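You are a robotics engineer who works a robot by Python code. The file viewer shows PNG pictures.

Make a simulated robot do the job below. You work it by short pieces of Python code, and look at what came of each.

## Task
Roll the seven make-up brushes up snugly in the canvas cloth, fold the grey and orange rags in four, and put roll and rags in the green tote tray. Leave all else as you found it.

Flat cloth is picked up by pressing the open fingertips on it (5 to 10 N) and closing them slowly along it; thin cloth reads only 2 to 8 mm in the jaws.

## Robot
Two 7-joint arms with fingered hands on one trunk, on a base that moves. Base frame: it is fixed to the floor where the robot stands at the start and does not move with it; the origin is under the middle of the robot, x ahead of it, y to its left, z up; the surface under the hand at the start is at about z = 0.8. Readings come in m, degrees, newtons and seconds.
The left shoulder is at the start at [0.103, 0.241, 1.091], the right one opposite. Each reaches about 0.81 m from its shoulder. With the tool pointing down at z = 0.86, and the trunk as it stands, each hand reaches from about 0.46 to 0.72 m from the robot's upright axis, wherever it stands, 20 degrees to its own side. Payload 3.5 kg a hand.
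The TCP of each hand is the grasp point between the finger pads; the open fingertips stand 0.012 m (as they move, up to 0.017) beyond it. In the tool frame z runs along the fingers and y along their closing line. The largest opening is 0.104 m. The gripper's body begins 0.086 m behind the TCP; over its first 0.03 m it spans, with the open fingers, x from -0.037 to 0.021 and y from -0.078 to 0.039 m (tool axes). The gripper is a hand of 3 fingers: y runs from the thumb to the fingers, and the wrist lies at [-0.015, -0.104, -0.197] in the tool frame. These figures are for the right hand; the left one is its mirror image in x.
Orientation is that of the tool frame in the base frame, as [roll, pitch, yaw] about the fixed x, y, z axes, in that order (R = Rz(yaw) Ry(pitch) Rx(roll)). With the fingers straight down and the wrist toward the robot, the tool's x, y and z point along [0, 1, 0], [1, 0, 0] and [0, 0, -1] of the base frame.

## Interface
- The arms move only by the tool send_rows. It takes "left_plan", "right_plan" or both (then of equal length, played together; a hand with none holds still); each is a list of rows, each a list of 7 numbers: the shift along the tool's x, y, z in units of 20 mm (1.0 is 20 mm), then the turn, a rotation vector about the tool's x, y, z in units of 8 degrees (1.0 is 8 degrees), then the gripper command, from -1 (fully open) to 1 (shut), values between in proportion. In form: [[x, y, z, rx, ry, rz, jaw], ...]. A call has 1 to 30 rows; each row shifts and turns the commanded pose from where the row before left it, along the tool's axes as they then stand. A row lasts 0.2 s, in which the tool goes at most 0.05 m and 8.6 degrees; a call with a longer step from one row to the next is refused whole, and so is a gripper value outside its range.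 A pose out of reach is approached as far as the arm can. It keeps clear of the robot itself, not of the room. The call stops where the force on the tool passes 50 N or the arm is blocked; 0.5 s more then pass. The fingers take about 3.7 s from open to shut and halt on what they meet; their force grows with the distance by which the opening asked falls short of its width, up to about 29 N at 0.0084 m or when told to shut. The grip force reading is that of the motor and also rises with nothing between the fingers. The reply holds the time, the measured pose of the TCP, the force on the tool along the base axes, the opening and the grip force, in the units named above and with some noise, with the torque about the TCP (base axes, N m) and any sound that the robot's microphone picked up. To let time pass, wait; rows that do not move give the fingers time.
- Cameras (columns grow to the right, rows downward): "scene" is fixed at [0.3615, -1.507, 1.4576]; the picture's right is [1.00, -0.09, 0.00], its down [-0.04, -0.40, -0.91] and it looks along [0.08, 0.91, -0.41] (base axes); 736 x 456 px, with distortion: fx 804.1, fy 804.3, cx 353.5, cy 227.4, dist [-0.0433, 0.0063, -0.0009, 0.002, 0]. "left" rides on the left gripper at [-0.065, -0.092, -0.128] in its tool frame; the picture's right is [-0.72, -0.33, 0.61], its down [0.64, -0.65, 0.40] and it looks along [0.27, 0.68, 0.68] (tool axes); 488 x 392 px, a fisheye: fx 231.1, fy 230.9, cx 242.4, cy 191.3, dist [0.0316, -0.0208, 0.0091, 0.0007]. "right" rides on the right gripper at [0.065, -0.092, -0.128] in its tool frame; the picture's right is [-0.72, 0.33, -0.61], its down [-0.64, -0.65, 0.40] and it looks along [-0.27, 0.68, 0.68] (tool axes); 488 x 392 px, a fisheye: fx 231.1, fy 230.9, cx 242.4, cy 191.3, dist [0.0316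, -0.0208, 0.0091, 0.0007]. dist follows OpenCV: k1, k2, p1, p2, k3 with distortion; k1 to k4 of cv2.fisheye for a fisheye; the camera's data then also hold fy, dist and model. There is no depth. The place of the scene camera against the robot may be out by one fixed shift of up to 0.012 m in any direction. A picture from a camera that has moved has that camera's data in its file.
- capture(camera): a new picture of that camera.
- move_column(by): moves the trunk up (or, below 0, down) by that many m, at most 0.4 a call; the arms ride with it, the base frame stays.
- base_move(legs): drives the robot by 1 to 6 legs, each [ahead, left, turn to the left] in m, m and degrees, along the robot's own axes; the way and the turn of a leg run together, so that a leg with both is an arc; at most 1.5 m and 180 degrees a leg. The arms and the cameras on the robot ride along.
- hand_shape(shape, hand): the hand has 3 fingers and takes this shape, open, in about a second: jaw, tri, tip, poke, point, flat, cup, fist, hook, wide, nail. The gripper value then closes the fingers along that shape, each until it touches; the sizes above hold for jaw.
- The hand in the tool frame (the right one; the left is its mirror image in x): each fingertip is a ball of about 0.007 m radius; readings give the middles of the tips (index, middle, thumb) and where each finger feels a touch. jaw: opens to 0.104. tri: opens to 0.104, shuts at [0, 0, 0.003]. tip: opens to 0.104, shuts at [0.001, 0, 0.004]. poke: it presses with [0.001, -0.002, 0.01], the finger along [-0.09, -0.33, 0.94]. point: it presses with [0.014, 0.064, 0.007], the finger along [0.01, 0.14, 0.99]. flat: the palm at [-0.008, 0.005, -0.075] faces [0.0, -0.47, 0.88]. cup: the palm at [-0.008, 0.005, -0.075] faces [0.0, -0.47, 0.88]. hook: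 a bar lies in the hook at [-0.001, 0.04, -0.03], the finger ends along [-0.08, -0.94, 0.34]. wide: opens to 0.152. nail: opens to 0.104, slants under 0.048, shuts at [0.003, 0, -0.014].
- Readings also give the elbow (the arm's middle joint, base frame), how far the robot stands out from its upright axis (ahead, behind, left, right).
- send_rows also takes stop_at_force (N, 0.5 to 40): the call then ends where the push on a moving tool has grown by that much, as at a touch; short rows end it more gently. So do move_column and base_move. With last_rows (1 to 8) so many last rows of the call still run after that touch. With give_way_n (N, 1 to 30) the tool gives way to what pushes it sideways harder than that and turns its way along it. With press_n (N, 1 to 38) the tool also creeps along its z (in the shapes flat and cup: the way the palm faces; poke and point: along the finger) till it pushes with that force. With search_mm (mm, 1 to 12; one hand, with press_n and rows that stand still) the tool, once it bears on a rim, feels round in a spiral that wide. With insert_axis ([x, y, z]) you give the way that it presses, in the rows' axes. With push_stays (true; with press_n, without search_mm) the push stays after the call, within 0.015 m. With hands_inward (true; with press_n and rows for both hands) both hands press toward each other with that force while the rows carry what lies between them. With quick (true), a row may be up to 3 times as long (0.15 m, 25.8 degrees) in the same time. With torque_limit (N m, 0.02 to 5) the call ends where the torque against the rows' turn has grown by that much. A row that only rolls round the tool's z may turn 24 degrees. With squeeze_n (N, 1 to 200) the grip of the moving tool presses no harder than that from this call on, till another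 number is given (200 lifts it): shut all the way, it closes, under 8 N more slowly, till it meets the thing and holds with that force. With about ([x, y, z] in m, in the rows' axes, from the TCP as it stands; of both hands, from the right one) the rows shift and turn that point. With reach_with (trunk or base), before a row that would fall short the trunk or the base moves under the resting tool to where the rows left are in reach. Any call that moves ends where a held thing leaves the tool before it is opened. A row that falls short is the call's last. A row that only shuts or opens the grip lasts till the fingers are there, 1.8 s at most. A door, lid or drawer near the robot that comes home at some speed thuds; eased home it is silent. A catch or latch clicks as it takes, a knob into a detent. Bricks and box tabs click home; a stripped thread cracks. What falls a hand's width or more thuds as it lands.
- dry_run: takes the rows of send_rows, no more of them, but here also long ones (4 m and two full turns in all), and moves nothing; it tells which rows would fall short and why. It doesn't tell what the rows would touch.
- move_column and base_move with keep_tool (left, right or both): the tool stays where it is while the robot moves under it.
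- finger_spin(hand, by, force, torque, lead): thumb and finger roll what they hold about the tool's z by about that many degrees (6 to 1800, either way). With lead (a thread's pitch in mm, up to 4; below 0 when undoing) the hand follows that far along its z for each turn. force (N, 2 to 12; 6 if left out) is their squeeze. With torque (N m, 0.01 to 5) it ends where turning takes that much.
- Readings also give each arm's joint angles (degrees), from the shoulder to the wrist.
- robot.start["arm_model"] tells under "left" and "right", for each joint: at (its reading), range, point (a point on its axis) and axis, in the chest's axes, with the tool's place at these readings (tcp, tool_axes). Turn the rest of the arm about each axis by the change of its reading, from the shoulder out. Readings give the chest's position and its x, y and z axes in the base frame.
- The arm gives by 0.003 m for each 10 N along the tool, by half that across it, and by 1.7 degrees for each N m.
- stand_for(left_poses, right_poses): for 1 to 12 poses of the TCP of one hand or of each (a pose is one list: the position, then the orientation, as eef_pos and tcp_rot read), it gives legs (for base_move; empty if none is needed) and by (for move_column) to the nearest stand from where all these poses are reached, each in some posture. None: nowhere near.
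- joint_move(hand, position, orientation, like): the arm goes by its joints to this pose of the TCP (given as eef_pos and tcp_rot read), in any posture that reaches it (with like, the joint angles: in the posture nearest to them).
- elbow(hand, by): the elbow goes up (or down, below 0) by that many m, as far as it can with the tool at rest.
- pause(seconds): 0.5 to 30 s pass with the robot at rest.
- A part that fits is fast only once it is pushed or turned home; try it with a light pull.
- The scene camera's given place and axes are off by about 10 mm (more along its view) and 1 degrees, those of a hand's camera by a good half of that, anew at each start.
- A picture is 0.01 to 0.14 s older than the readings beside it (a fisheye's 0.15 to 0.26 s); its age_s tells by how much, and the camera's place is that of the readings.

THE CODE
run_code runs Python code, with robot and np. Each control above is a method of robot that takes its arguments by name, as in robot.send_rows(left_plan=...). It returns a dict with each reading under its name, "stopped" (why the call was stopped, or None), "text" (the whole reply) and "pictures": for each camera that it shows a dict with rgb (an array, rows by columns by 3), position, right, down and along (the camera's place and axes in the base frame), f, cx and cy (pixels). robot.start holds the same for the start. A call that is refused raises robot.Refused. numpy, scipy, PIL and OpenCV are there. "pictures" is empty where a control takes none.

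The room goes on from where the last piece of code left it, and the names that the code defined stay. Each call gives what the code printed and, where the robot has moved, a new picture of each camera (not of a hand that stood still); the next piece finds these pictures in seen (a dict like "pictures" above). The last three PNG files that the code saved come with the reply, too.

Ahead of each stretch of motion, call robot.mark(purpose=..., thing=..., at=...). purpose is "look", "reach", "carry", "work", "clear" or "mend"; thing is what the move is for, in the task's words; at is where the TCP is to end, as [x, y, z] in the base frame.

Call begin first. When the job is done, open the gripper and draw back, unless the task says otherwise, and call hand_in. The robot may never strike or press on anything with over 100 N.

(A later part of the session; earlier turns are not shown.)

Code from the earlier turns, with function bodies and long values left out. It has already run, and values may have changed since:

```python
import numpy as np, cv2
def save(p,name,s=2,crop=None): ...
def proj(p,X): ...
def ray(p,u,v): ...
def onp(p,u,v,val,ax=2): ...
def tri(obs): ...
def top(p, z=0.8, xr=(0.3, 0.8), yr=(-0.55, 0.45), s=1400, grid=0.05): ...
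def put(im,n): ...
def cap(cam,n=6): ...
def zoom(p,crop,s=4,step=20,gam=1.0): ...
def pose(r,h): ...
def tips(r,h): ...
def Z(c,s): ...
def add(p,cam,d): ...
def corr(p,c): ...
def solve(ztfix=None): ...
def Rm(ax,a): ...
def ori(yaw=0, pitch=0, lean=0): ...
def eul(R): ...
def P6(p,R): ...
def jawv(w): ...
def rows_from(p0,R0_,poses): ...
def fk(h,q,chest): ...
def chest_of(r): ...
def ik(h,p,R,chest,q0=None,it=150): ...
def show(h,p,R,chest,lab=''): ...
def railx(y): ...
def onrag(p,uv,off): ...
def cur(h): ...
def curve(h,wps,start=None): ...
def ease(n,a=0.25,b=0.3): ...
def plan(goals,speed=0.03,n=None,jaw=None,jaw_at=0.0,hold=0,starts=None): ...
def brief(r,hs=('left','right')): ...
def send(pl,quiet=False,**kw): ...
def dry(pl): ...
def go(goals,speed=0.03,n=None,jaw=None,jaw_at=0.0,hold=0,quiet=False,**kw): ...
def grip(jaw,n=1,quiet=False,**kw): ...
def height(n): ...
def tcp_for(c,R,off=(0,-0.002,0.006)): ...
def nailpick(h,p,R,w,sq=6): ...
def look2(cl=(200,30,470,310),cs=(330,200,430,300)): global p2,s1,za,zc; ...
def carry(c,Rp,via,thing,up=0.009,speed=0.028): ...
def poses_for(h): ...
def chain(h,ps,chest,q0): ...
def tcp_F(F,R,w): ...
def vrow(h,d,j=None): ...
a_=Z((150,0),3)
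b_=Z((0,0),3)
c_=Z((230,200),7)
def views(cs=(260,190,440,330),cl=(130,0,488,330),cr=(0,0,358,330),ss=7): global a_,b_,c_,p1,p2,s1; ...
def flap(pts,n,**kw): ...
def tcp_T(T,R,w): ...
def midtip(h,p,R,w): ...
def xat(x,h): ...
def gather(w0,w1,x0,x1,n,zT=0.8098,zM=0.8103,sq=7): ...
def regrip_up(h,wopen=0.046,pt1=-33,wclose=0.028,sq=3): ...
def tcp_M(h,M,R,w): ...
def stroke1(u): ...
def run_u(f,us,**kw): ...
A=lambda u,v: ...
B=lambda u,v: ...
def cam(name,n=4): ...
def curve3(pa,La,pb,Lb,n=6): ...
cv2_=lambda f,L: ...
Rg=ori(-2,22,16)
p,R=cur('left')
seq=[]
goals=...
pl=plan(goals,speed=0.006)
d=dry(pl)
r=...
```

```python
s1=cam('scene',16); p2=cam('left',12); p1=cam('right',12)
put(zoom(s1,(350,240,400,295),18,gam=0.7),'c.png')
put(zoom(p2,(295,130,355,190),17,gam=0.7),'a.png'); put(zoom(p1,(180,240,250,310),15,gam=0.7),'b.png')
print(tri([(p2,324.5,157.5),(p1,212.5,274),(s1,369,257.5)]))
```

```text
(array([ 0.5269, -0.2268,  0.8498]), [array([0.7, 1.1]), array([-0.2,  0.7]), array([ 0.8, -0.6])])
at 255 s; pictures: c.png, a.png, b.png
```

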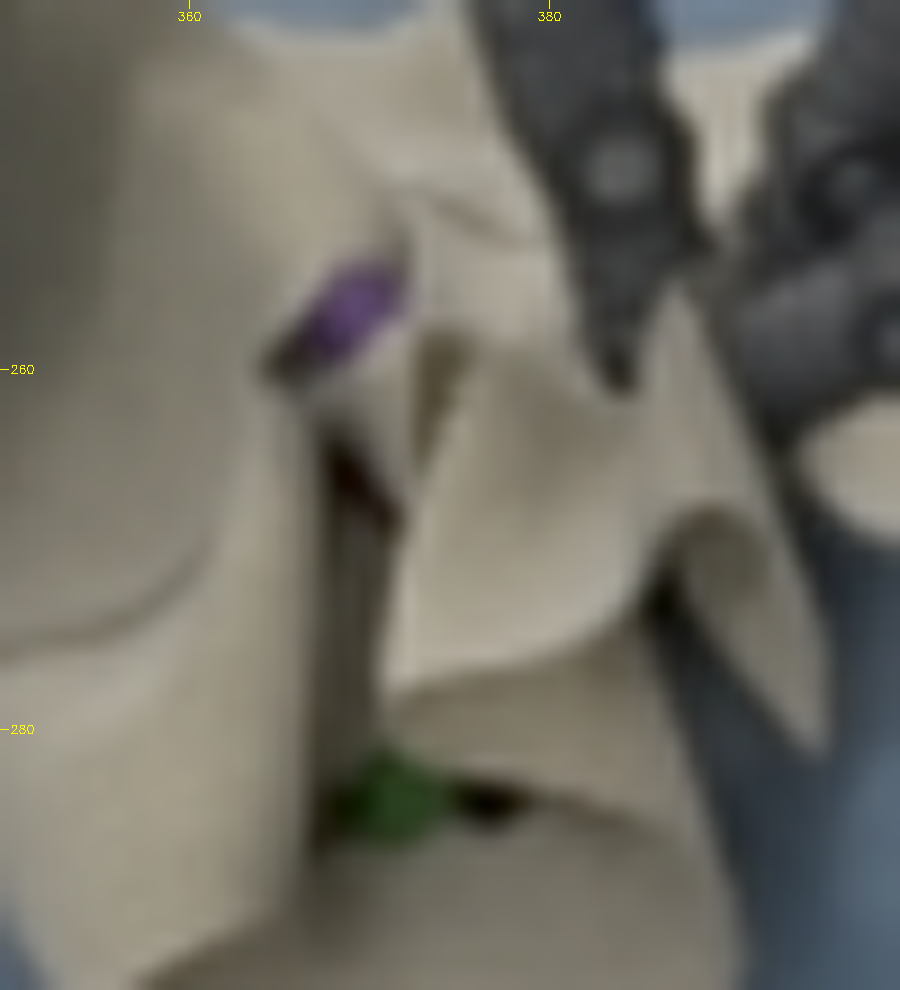

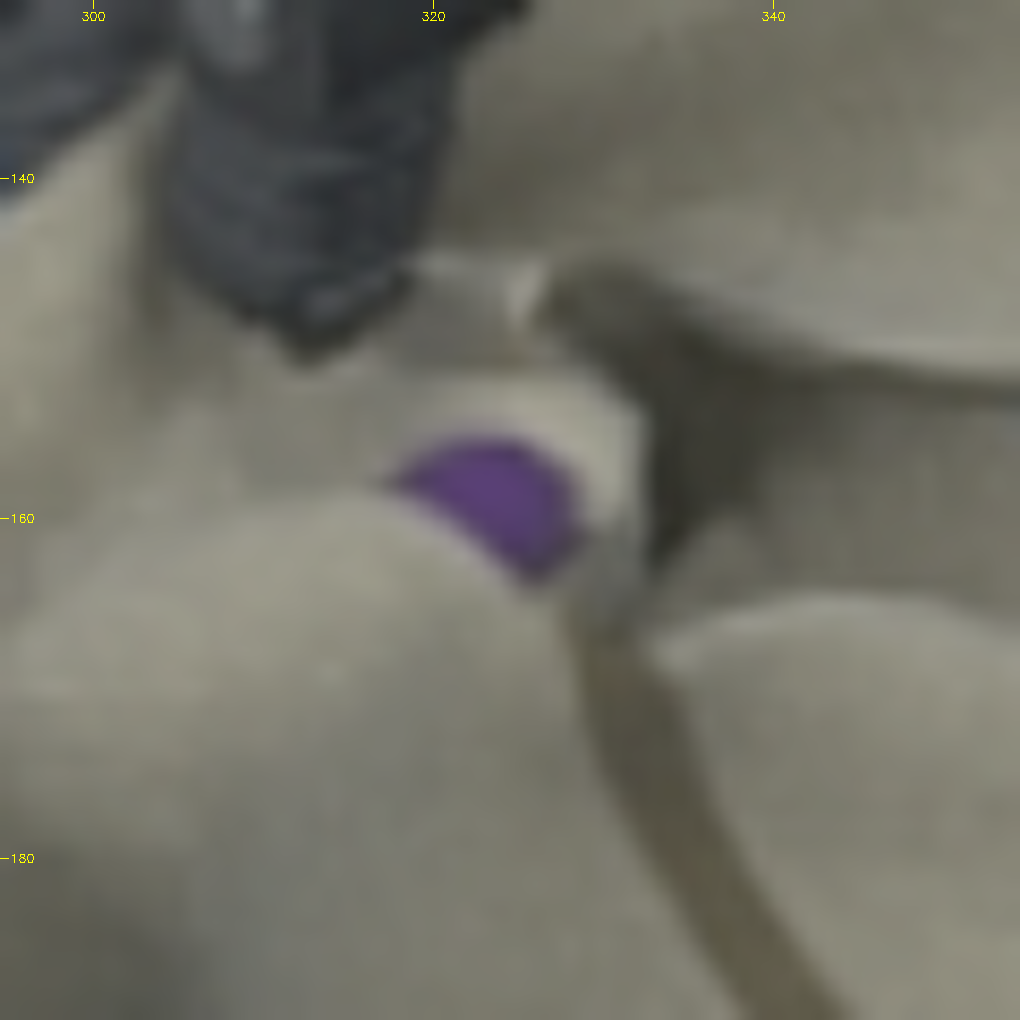

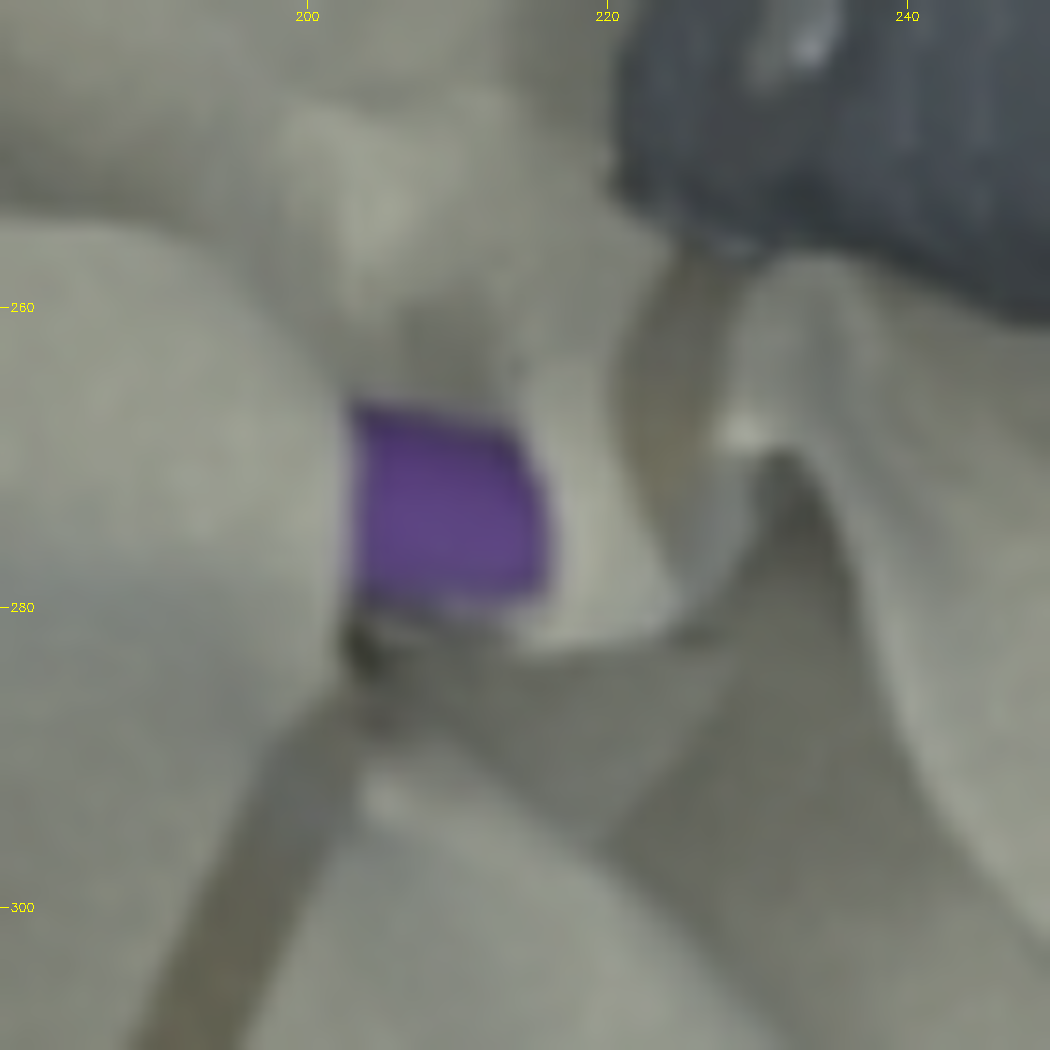

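```python
robot.mark(purpose='mend',thing='canvas cloth, lay the flap open on the left',at=[0.462,-0.14,0.842])
goals={'left':[(np.array([0.472,-0.137,0.853]),ori(-2,-10,25)),(np.array([0.462,-0.143,0.842]),ori(-2,-18,26))]}
pl=plan(goals,speed=0.008); d=dry(pl)
if 'every row' in d:
    r=send(pl)
    views(cs=(300,200,420,310),cl=(180,60,440,320),cr=(0,100,280,380),ss=9)
```

```text
12 rows: every row is in reach
left fingertips at the last pose, as now bent (base frame): [[0.47, -0.152, 0.842], [0.462, -0.135, 0.835], [0.456, -0.148, 0.839]]
t=258.0 stopped=None
 l p=[ 0.461  -0.1433  0.8422] rot=[160.4, 24.9, 79.1] F=[1.7, 2.2, 0.6] open=0.0000 ff=5.7 q=[ 19  20 -49 116  -8 -55  64]
 extra {'left_touch': [[-0.0152, 0.0113, -0.031], None, [-0.0064, -0.015, -0.0623]], "left joints allow a turn about the tool's z of": [340.0, -40.0]}
at 259 s; pictures: scene, left, a.png, b.png, c.png
```

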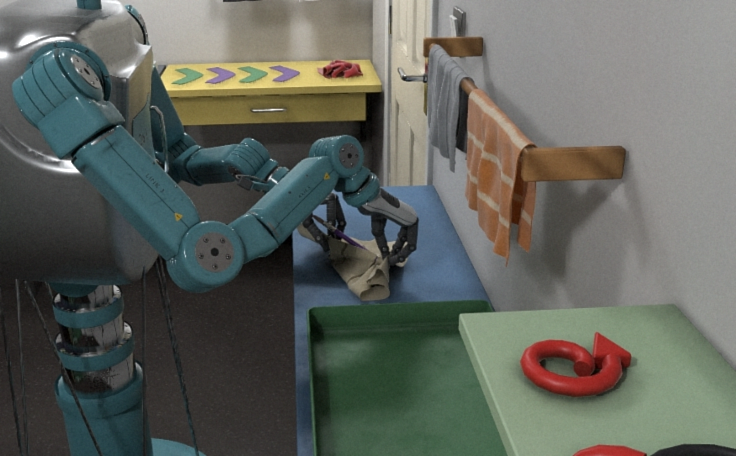

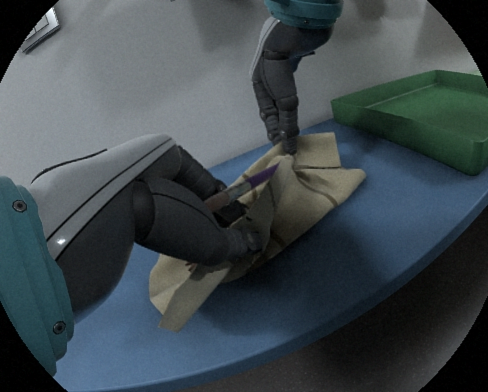

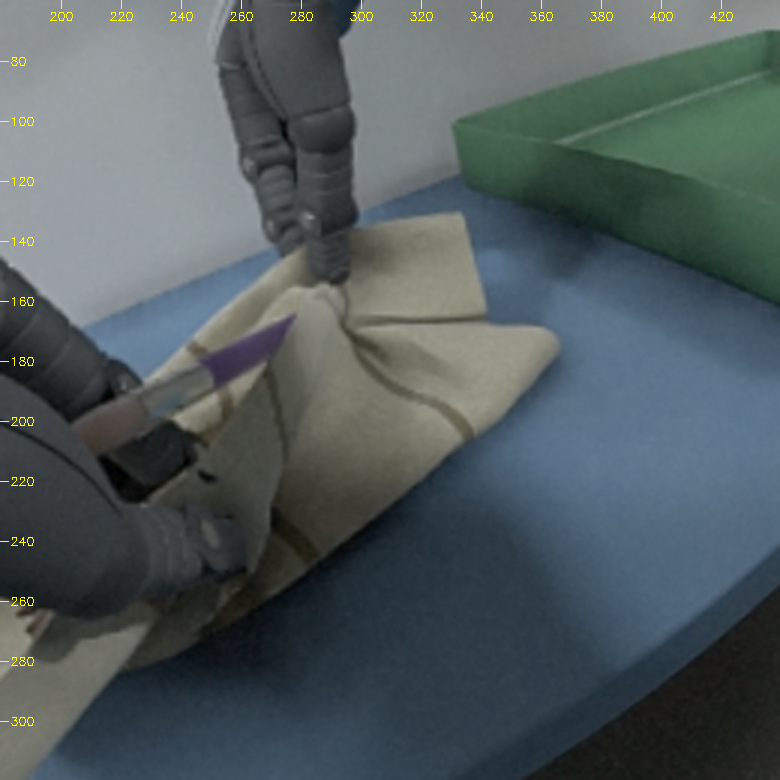

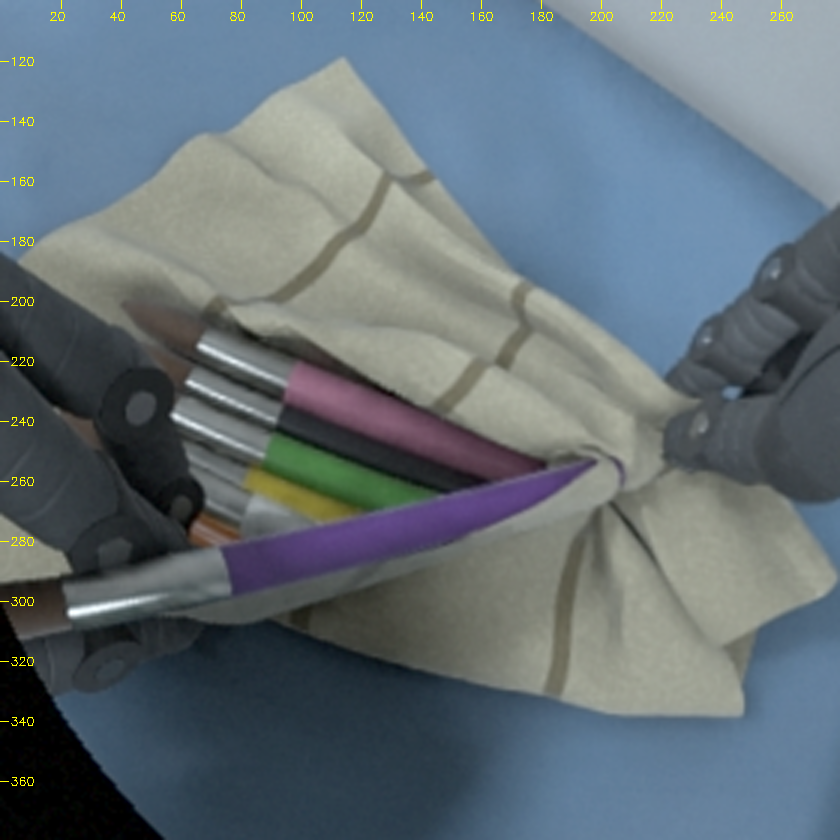

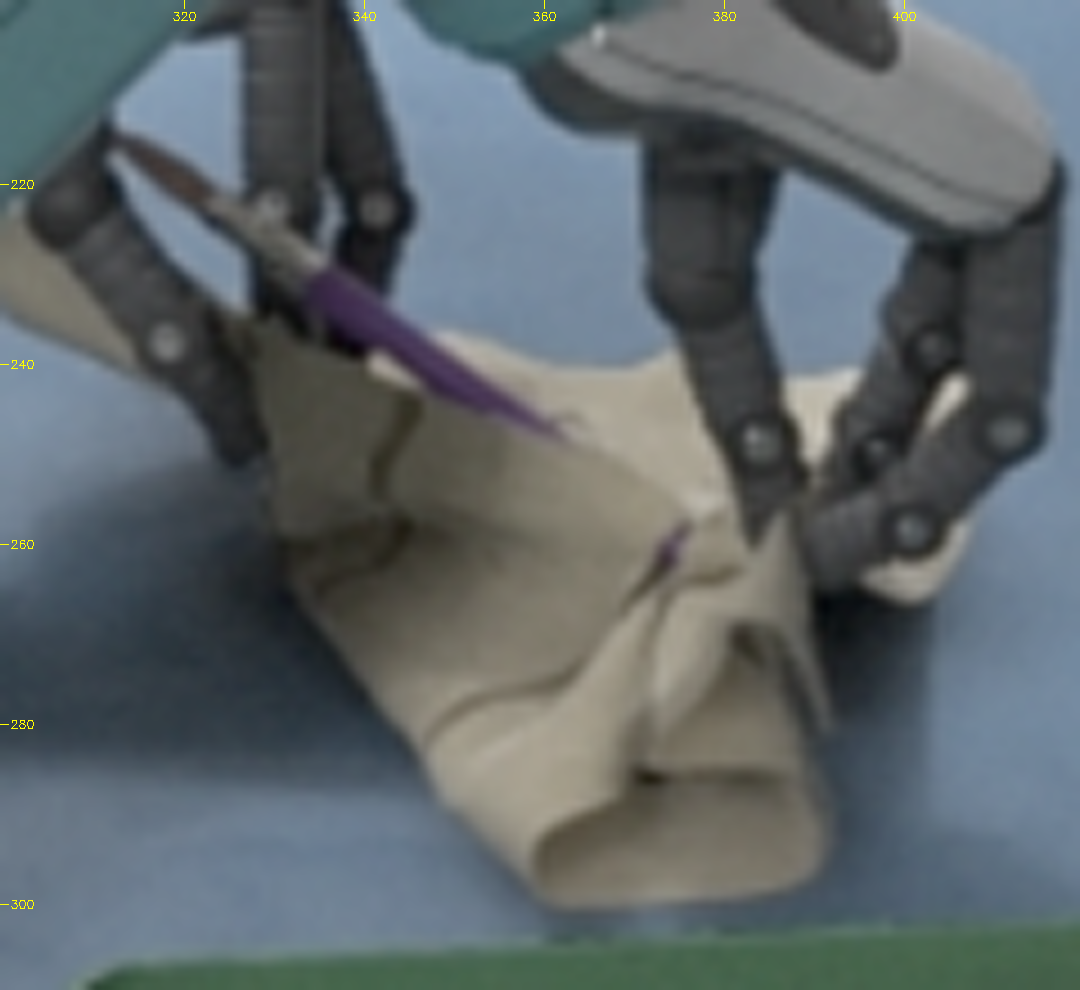

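```python
print('ferrule/handle',tri([(p2,*a_(205,373)),(p1,*b_(226,571)),(s1,*c_(318,280))]))
print('ferrule/head',tri([(p2,*a_(143,403)),(p1,*b_(66,605)),(s1,*c_(208,200))]))
print('pin',tri([(p1,*b_(622,470)),(s1,*c_(672,545))]))
for nm,u in [('pink',(290,381)),('black',(282,417)),('green',(268,452)),('yellow',(248,479)),('white',(245,510)),('orange',(195,525)),('pink tip',(125,305))]:
    print(nm,onp(p1,*b_(*u),0.808,2))
print('pink far',onp(p1,*b_(500,462),0.808,2))
```

```text
ferrule/handle (array([ 0.4713, -0.1585,  0.8745]), [array([-1.7,  1.2]), array([2.6, 2. ]), array([ 0. , -0.4])])
ferrule/head (array([ 0.4506, -0.1416,  0.8857]), [array([-2.7,  0.9]), array([2.7, 3.1]), array([ 0.2, -0.2])])
pin (array([ 0.5383, -0.2195,  0.8409]), [array([-1.7,  3.3]), array([ 1.5, -0.7])])
pink [ 0.5234 -0.131   0.808 ]
black [ 0.5136 -0.1351  0.808 ]
green [ 0.5032 -0.1374  0.808 ]
yellow [ 0.4938 -0.137   0.808 ]
white [ 0.4864 -0.1408  0.808 ]
orange [ 0.475  -0.1317  0.808 ]
pink tip [ 0.5107 -0.0764  0.808 ]
pink far [ 0.5375 -0.1939  0.808 ]
at 259 s; pictures: none, as the robot has not moved
```

```python
robot.mark(purpose='mend',thing='purple brush, ease it down and let the flap go',at=[0.47,-0.115,0.885])
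goals={'left':[(np.array([0.468,-0.148,0.833]),ori(-2,-14,26))]}
r=go(goals,speed=0.004)
views(cs=(300,200,420,310),cl=(180,60,440,320),cr=(0,100,280,380),ss=9)
```

```text
t=260.2 stopped=None
 l p=[ 0.4683 -0.1479  0.833 ] rot=[163.9, 25.2, 81.2] F=[1.2, 2.6, 0.7] open=0.0000 ff=5.4 q=[ 21  18 -49 114  -5 -57  63]
 extra {'left_touch': [[-0.0144, 0.011, -0.0351], None, [-0.0067, -0.0152, -0.0626]], "left joints allow a turn about the tool's z of": [210.0, -40.0]}
at 261 s; pictures: scene, left, a.png, b.png, c.png
```

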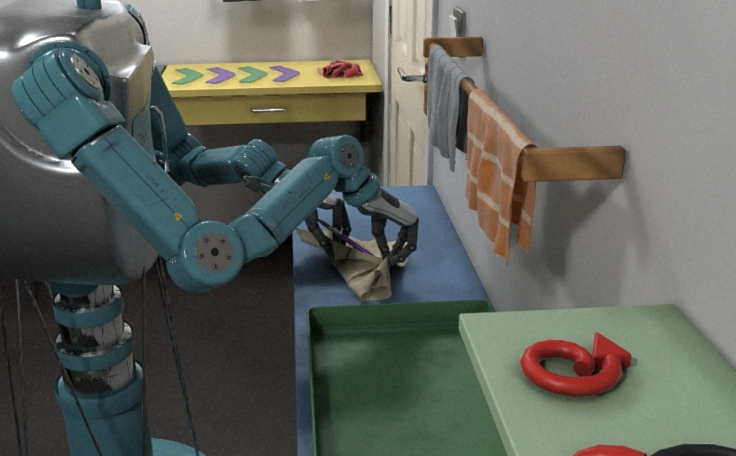

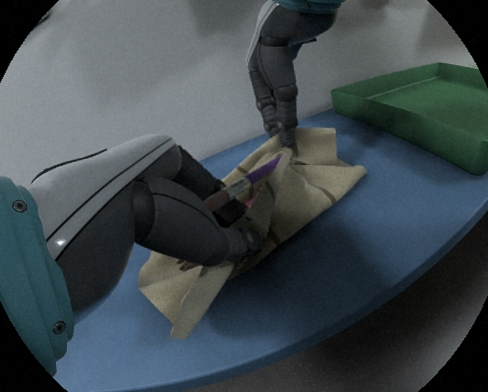

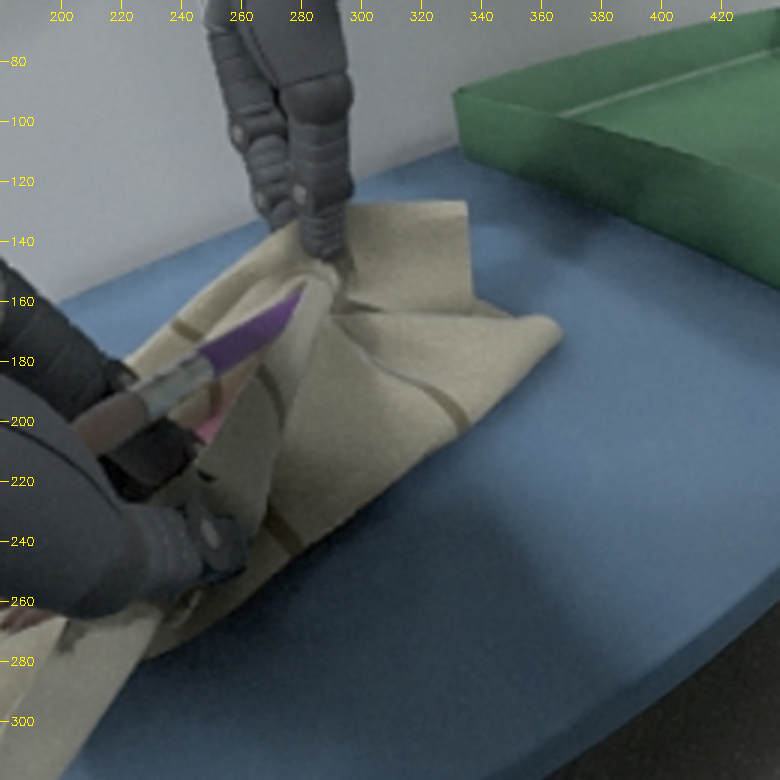

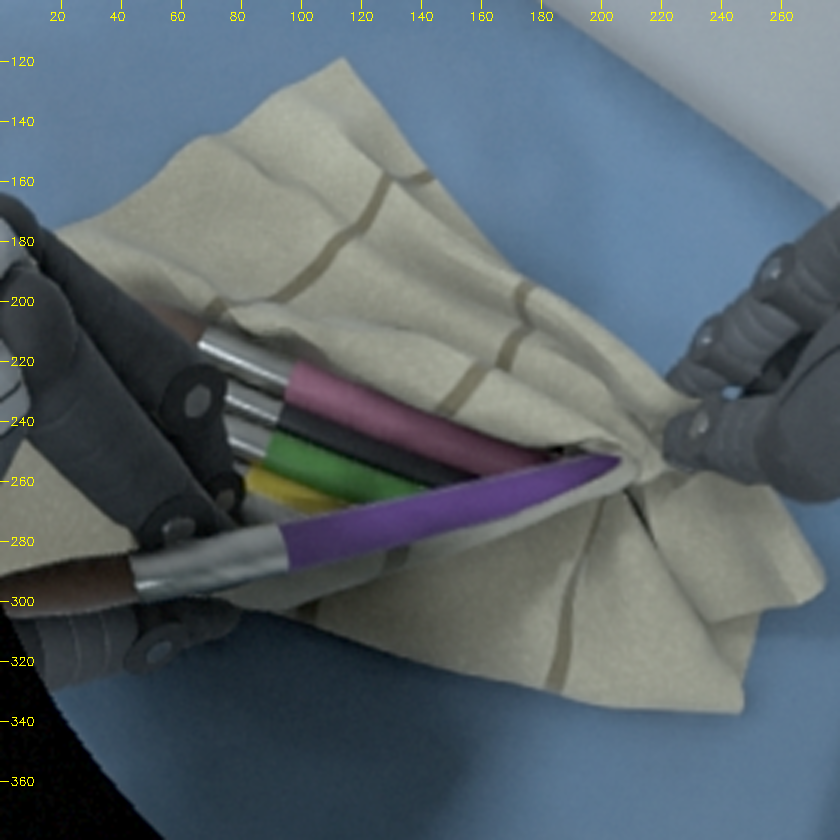

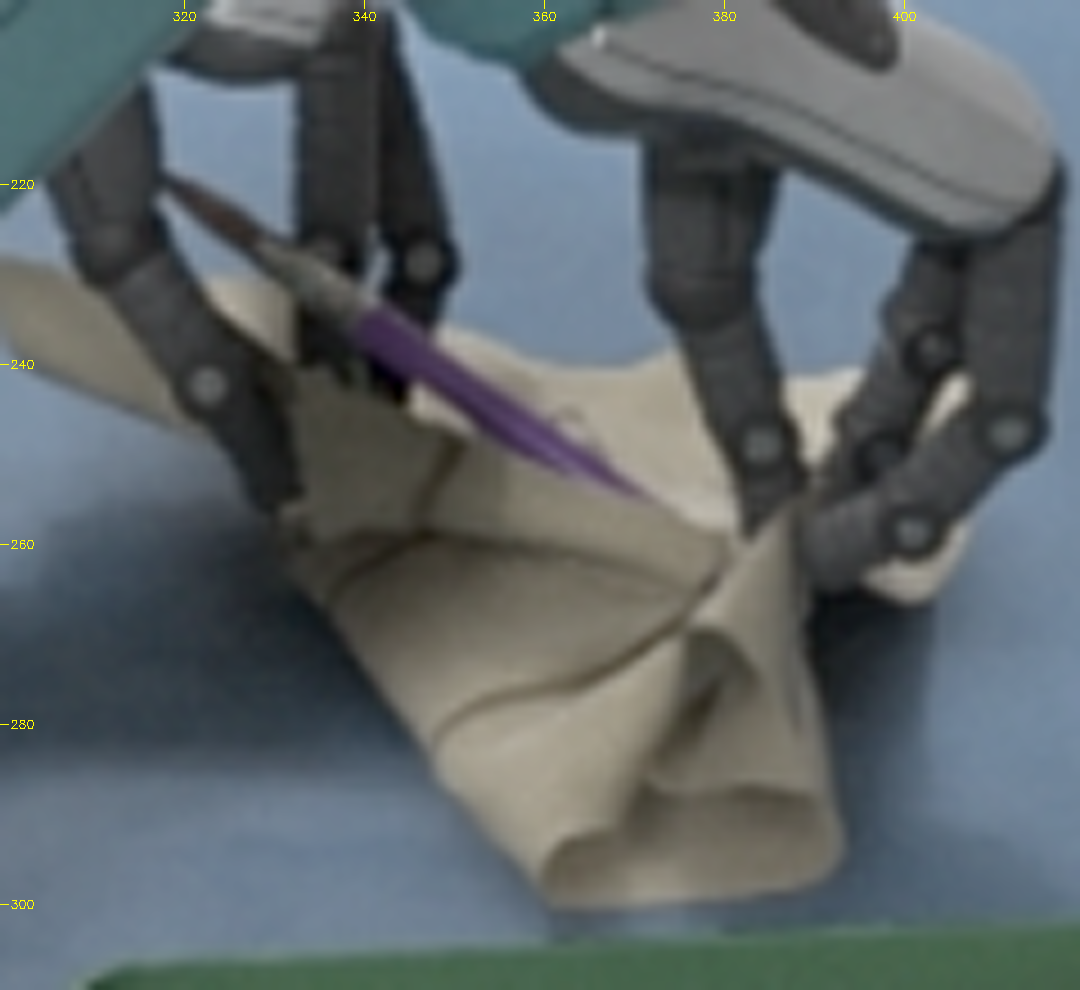

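```python
p,R=cur('left')
goals={'left':[(p+np.array([-0.002,0.006,0.001]),R)]}
r=go(goals,n=5,jaw={'left':jawv(0.034)})
views(cs=(300,200,420,310),cl=(160,60,440,340),cr=(0,100,280,380),ss=9)
print(tips(r,'left'))
```

```text
t=266.2 stopped=None
 l p=[ 0.4661 -0.1424  0.8337] rot=[163.9, 25.2, 81.2] F=[1.4, 2.2, 0.4] open=0.0314 ff=0.0 q=[ 20  19 -49 114  -5 -57  63]
 extra {"left joints allow a turn about the tool's z of": [220.0, -40.0]}
[[ 0.4894 -0.15    0.8382]
 [ 0.4924 -0.1345  0.8317]
 [ 0.4426 -0.1432  0.8251]]
at 266 s; pictures: scene, left, a.png, b.png, c.png
```

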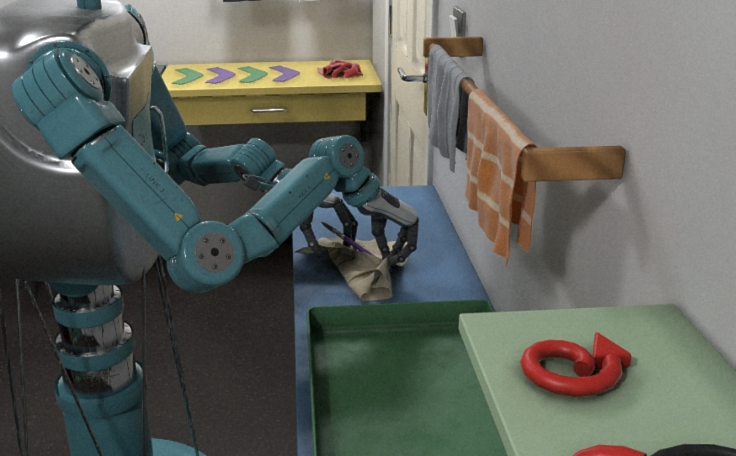

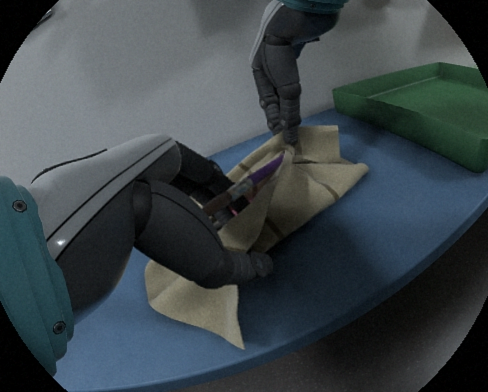

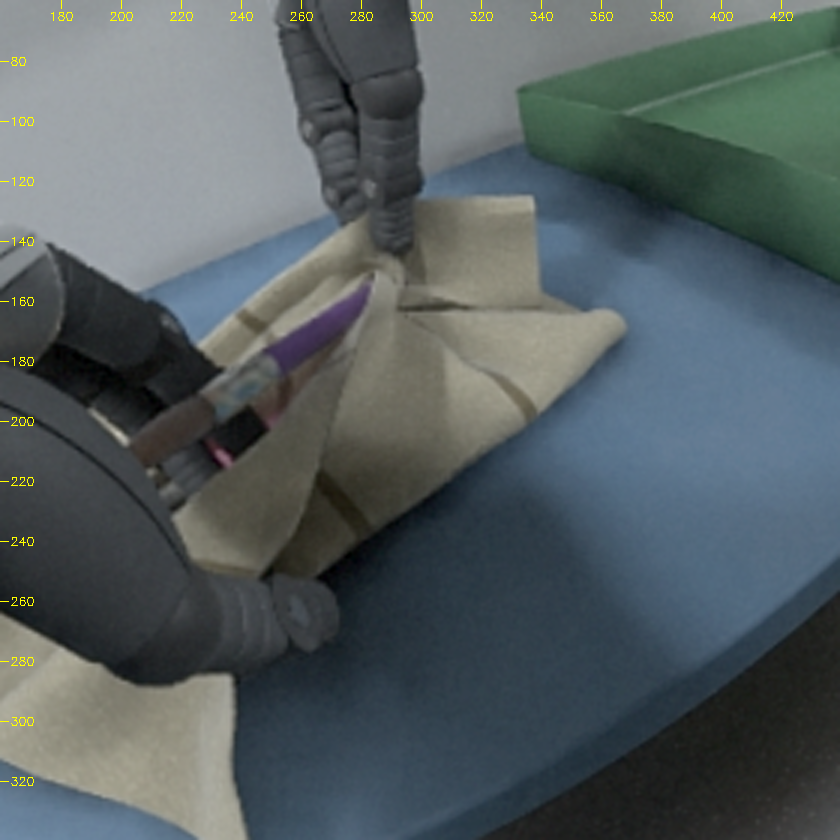

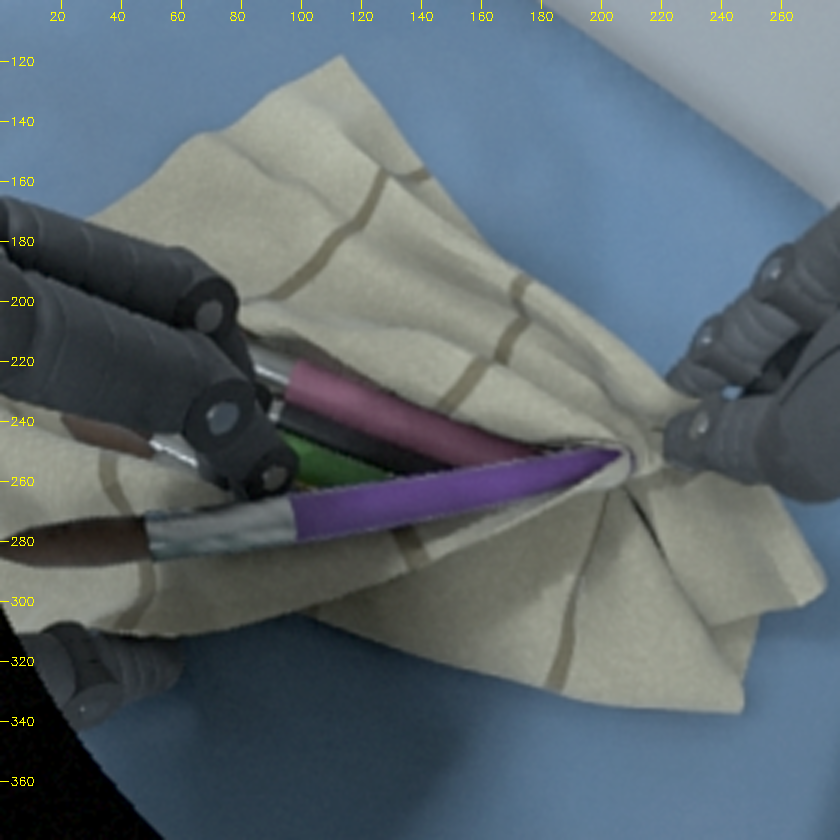

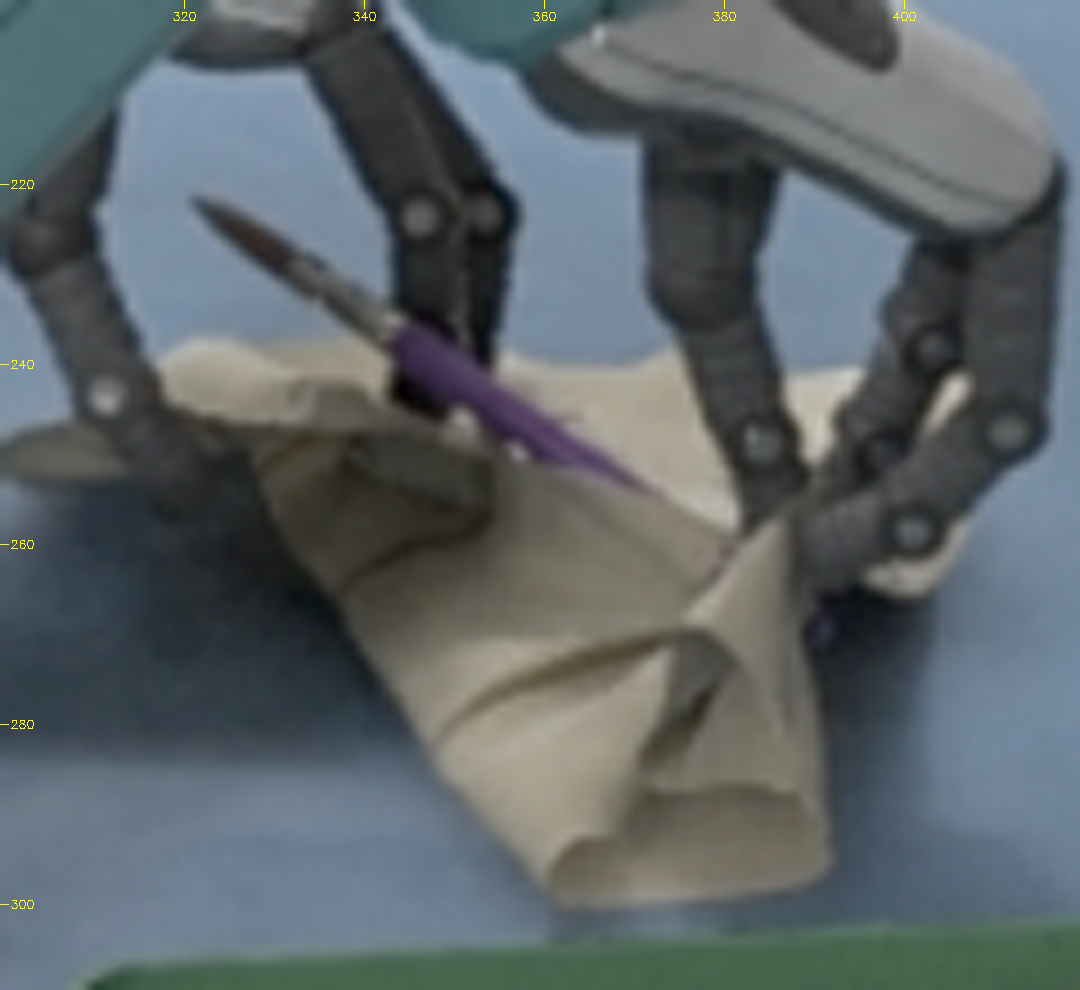

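```python
F1=tri([(p2,*a_(272,358)),(p1,*b_(294,517)),(s1,*c_(402,338))]); F2=tri([(p2,*a_(212,403)),(p1,*b_(146,537)),(s1,*c_(293,265))])
print(F1,F2)
print('pin',tri([(p2,*a_(385,275)),(p1,*b_(630,462)),(s1,*c_(725,560))]))
print('tip',tri([(p1,*b_(-10,545)),(s1,*c_(193,200))]))
ax=F2[0]-F1[0]; ax/=np.linalg.norm(ax); print(ax)
for L_ in [0.08,0.1,0.11,0.12]: print(L_,F1[0]-ax*L_,proj(s1,F1[0]-ax*L_),c_(820,630))
```

```text
(array([ 0.4878, -0.1621,  0.8627]), [array([-1.1,  1.5]), array([2.5, 1.1]), array([-0. , -0.6])]) (array([ 0.4675, -0.1429,  0.8713]), [array([-2.2,  1.1]), array([2.7, 2.3]), array([ 0.1, -0.4])])
pin (array([ 0.5465, -0.2215,  0.8387]), [array([1.4, 1.8]), array([ 0.6, -0.9]), array([ 0.2, -1. ])])
tip (array([ 0.4483, -0.1189,  0.876 ]), [array([ 0.4, -0.6]), array([-0.2, -0.1])])
[-0.6946  0.6568  0.2934]
0.08 [ 0.5434 -0.2146  0.8392] [378.0432 258.9029] (390.6111111111111, 269.5)
0.1 [ 0.5573 -0.2278  0.8334] [386.7711 264.6661] (390.6111111111111, 269.5)
0.11 [ 0.5642 -0.2343  0.8304] [391.1733 267.5726] (390.6111111111111, 269.5)
0.12 [ 0.5711 -0.2409  0.8275] [395.6011 270.4959] (390.6111111111111, 269.5)
at 266 s; pictures: none, as the robot has not moved
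```

```python
G=np.array([0.475,-0.150,0.868])
pr,Rr_=cur('right')
for yaw,lean,rl in [(25,12,-8),(25,12,-20),(30,10,-22),(20,18,-8),(20,15,-18),(35,10,-25)]:
    Rg=ori(yaw,-5,lean)
    goals={'left':[(G+Rg@np.array([0,0,0.002]),Rg)],'right':[(pr,ori(-2,3,rl))]}
    pl=plan(goals,speed=0.012,jaw={'left':jawv(0.045)})
    t_=robot.dry_run(**pl)['text']
    camL=G+Rg@np.array([-0.065,-0.092,-0.128]); wl=G+Rg@np.array([0.015,-0.104,-0.197])
    R2=ori(-2,3,rl); camR=pr+R2@np.array([0.065,-0.092,-0.128]); wr=pr+R2@np.array([-0.015,-0.104,-0.197])
    print(yaw,lean,rl,t_.split('\n')[0][:200],np.round(camL,3),np.round(wl,3),np.round(camR,3),np.round(wr,3))
```

```text
25 12 -8 every row is in reach [ 0.397 -0.227  0.998] [ 0.343 -0.15   1.048] [ 0.479 -0.182  0.994] [ 0.467 -0.27   1.051]
25 12 -20 every row is in reach [ 0.397 -0.227  0.998] [ 0.343 -0.15   1.048] [ 0.479 -0.211  1.   ] [ 0.465 -0.31   1.038]
30 10 -22 every row is in reach [ 0.406 -0.238  0.997] [ 0.346 -0.168  1.05 ] [ 0.478 -0.216  1.001] [ 0.465 -0.316  1.036]
20 18 -8 every row is in reach [ 0.385 -0.206  1.001] [ 0.337 -0.12   1.041] [ 0.479 -0.182  0.994] [ 0.467 -0.27   1.051]
20 15 -18 every row is in reach [ 0.388 -0.213  1.   ] [ 0.34  -0.129  1.045] [ 0.479 -0.206  1.   ] [ 0.465 -0.303  1.041]
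35 10 -25 every row is in reach [ 0.414 -0.244  0.997] [ 0.348 -0.179  1.05 ] [ 0.478 -0.224  1.001] [ 0.464 -0.325  1.031]
at 266 s; pictures: scene
```

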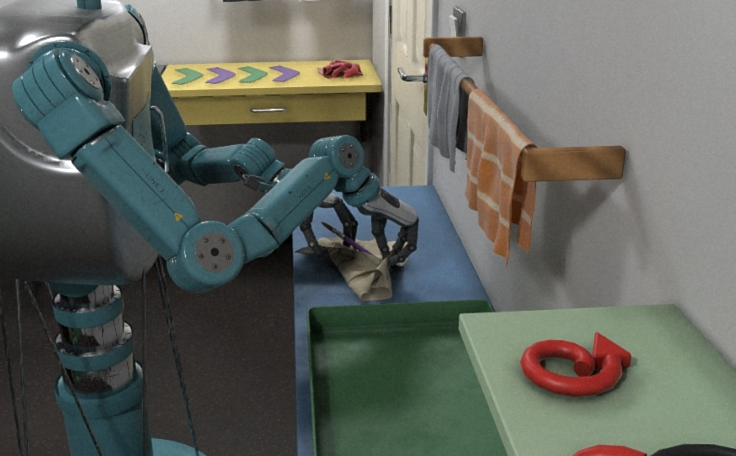

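```python
robot.mark(purpose='mend',thing='purple brush, pinch it at the ferrule',at=[0.475,-0.15,0.866])
Rg=ori(22,-5,15)
p,R=cur('left')
goals={'left':[(p+np.array([0.003,0.0,0.012]),ori(6,-11,22)),(G+Rg@np.array([0,0,0.002]),Rg)],'right':[(pr,ori(-2,3,-12)),(pr,ori(-2,3,-17))]}
pl=plan(goals,speed=0.008,jaw={'left':jawv(0.042)}); d=dry(pl)
if 'every row' in d:
    r=send(pl)
    views(cs=(300,190,420,300),cl=(160,60,440,340),cr=(0,100,280,380),ss=9)
    print(tips(r,'left'))
```

```text
21 rows: every row is in reach
left fingertips at the last pose, as now bent (base frame): [[0.5, -0.148, 0.865], [0.495, -0.133, 0.861], [0.453, -0.16, 0.861]]
right fingertips at the last pose, as now bent (base frame): [[0.566, -0.224, 0.851], [0.563, -0.241, 0.847], [0.555, -0.23, 0.85]]
t=270.7 stopped=None
 l p=[ 0.4755 -0.1506  0.8657] rot=[174.9, 14.6, 110.4] F=[0.5, 1.7, 1.1] open=0.0392 ff=0.1 q=[ 30   0 -51 108 -19 -96  72]
 r p=[ 0.5625 -0.2314  0.8531] rot=[-176.6, -17.0, 87.0] F=[1.1, 0.8, 0.6] open=0.0000 ff=12.1 q=[ 39  17 -34  97  22 -77  45]
 extra {"left joints allow a turn about the tool's z of": [240.0, -20.0], "right joints allow a turn about the tool's z of": [70.0, -120.0]}
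[[ 0.5045 -0.1464  0.8657]
 [ 0.4986 -0.131   0.861 ]
 [ 0.4488 -0.1623  0.8606]]
at 271 s; pictures: scene, right, left, a.png, b.png, c.png
```

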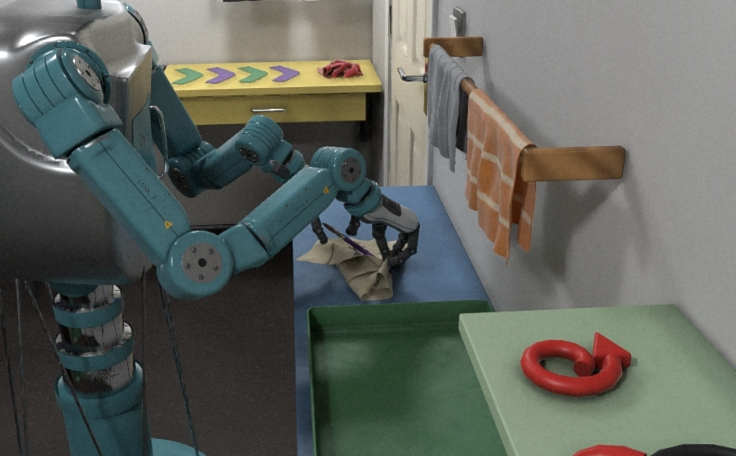

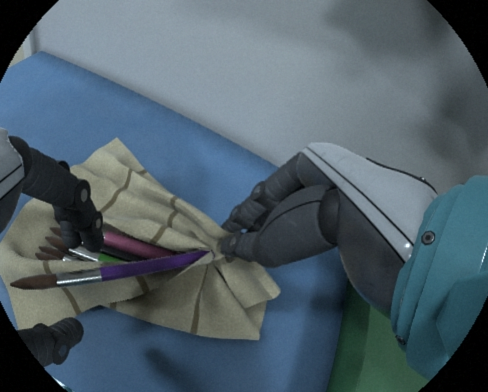

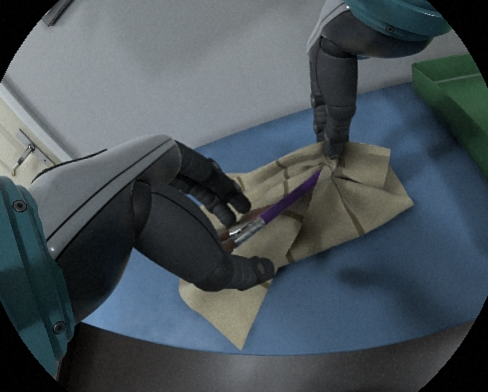

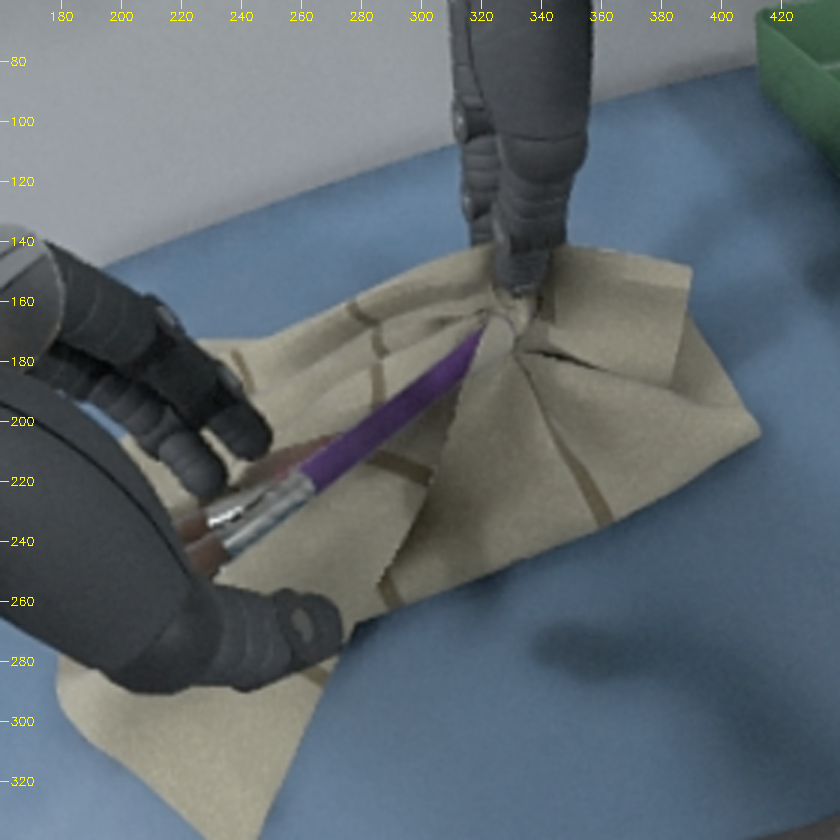

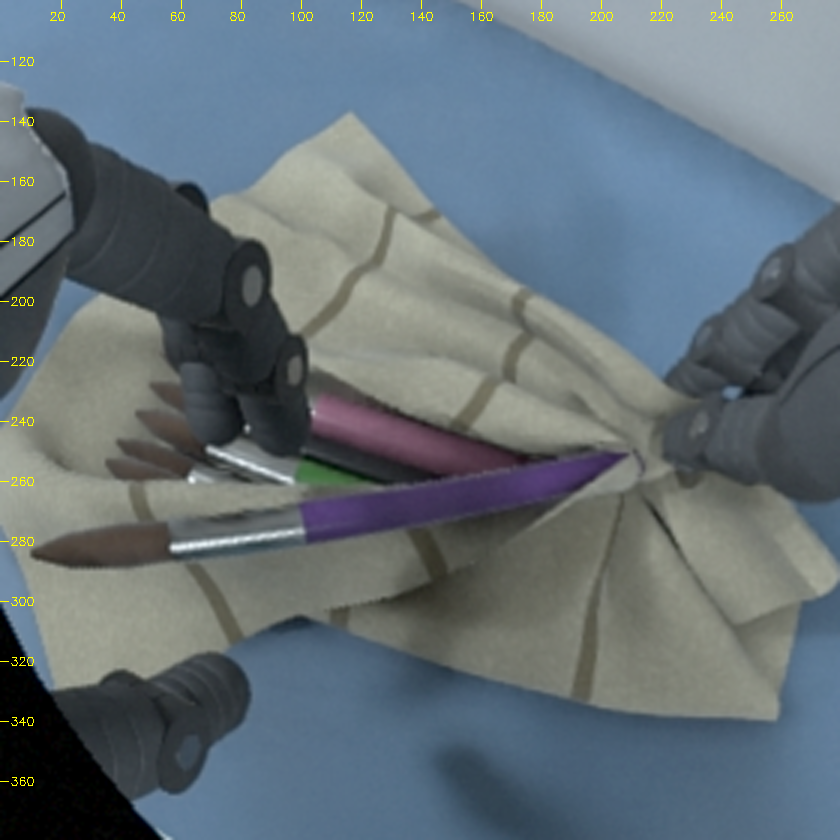

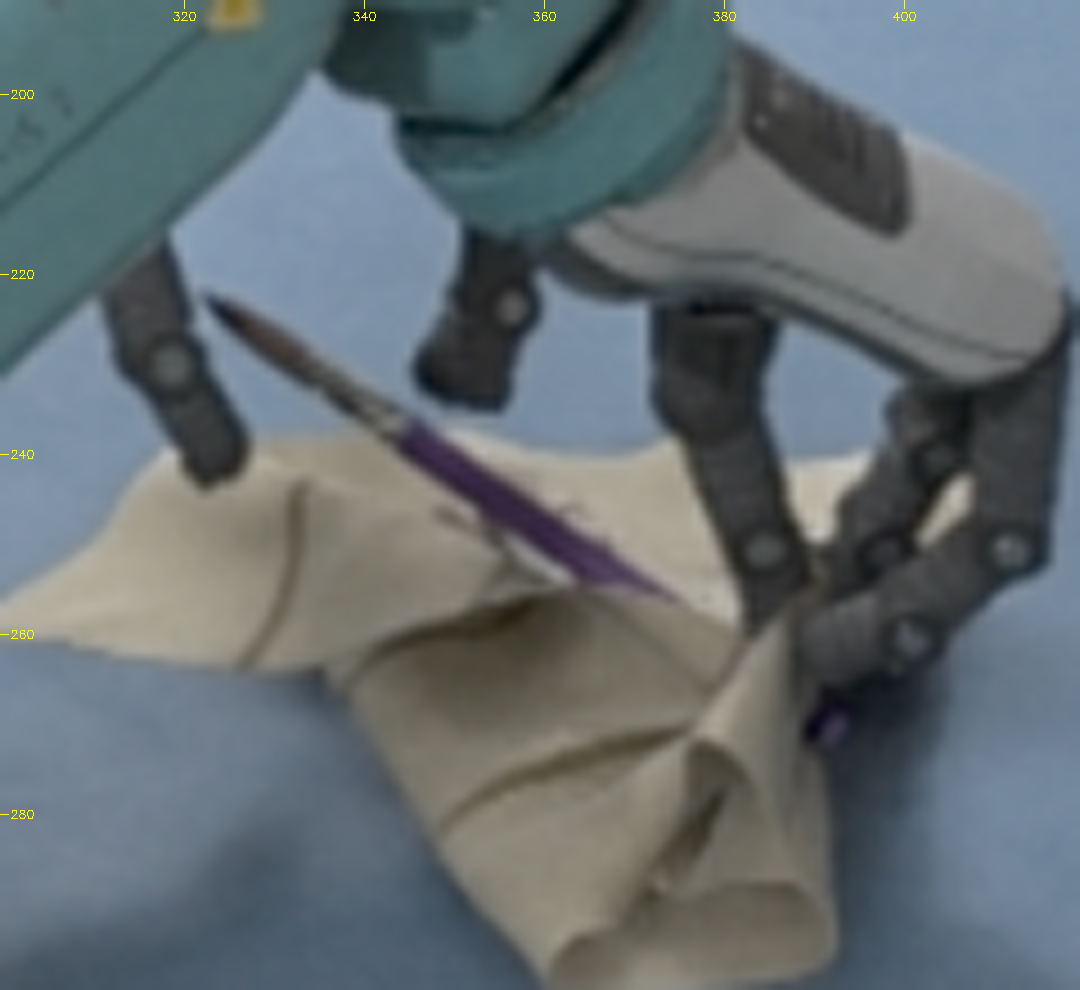

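```python
F1=tri([(p2,*a_(308,478)),(p1,*b_(303,523)),(s1,*c_(410,433))]); F2=tri([(p2,*a_(226,547)),(p1,*b_(168,538)),(s1,*c_(312,368))])
print(F1,F2)
p,R=cur('left')
print(R.T@(F1[0]-p),R.T@(F2[0]-p))
print(np.linalg.norm(F1[0]-F2[0]))
```

```text
(array([ 0.4898, -0.1614,  0.8608]), [array([-0.3,  1.4]), array([ 1.3, -0.2]), array([ 0.2, -0.4])]) (array([ 0.471 , -0.1416,  0.8673]), [array([-1.7,  0.9]), array([2.8, 0.2]), array([-0.2, -0.2])])
[-0.0134  0.0089  0.0093] [ 0.0093 -0.0007 -0.0042]
0.028131904656339538
at 271 s; pictures: none, as the robot has not moved
```

```python
r=send({'left_plan':[[0,0.07,0.1,0,0,0,1],[0,0.06,0.07,0,0,0,1]]+[[0,0,0,0,0,0,1]]*1},squeeze_n=10)
views(cs=(300,190,420,300),cl=(160,60,440,340),cr=(0,100,280,380),ss=9)
print(tips(r,'left'))
```

```text
t=272.1 stopped=None
 l p=[ 0.4784 -0.1507  0.8625] rot=[175.0, 14.7, 110.4] F=[0.4, 1.4, 0.7] open=0.0089 ff=0.1 q=[ 30   0 -51 108 -19 -96  72]
 extra {'left_touch': [[-0.0082, 0.007, 0.005], None, [0.0009, -0.0071, -0.0003]], "left joints allow a turn about the tool's z of": [240.0, -20.0]}
[[ 0.4918 -0.1527  0.8596]
 [ 0.488  -0.1364  0.8563]
 [ 0.4669 -0.1565  0.8574]]
at 273 s; pictures: scene, left, a.png, b.png, c.png
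```

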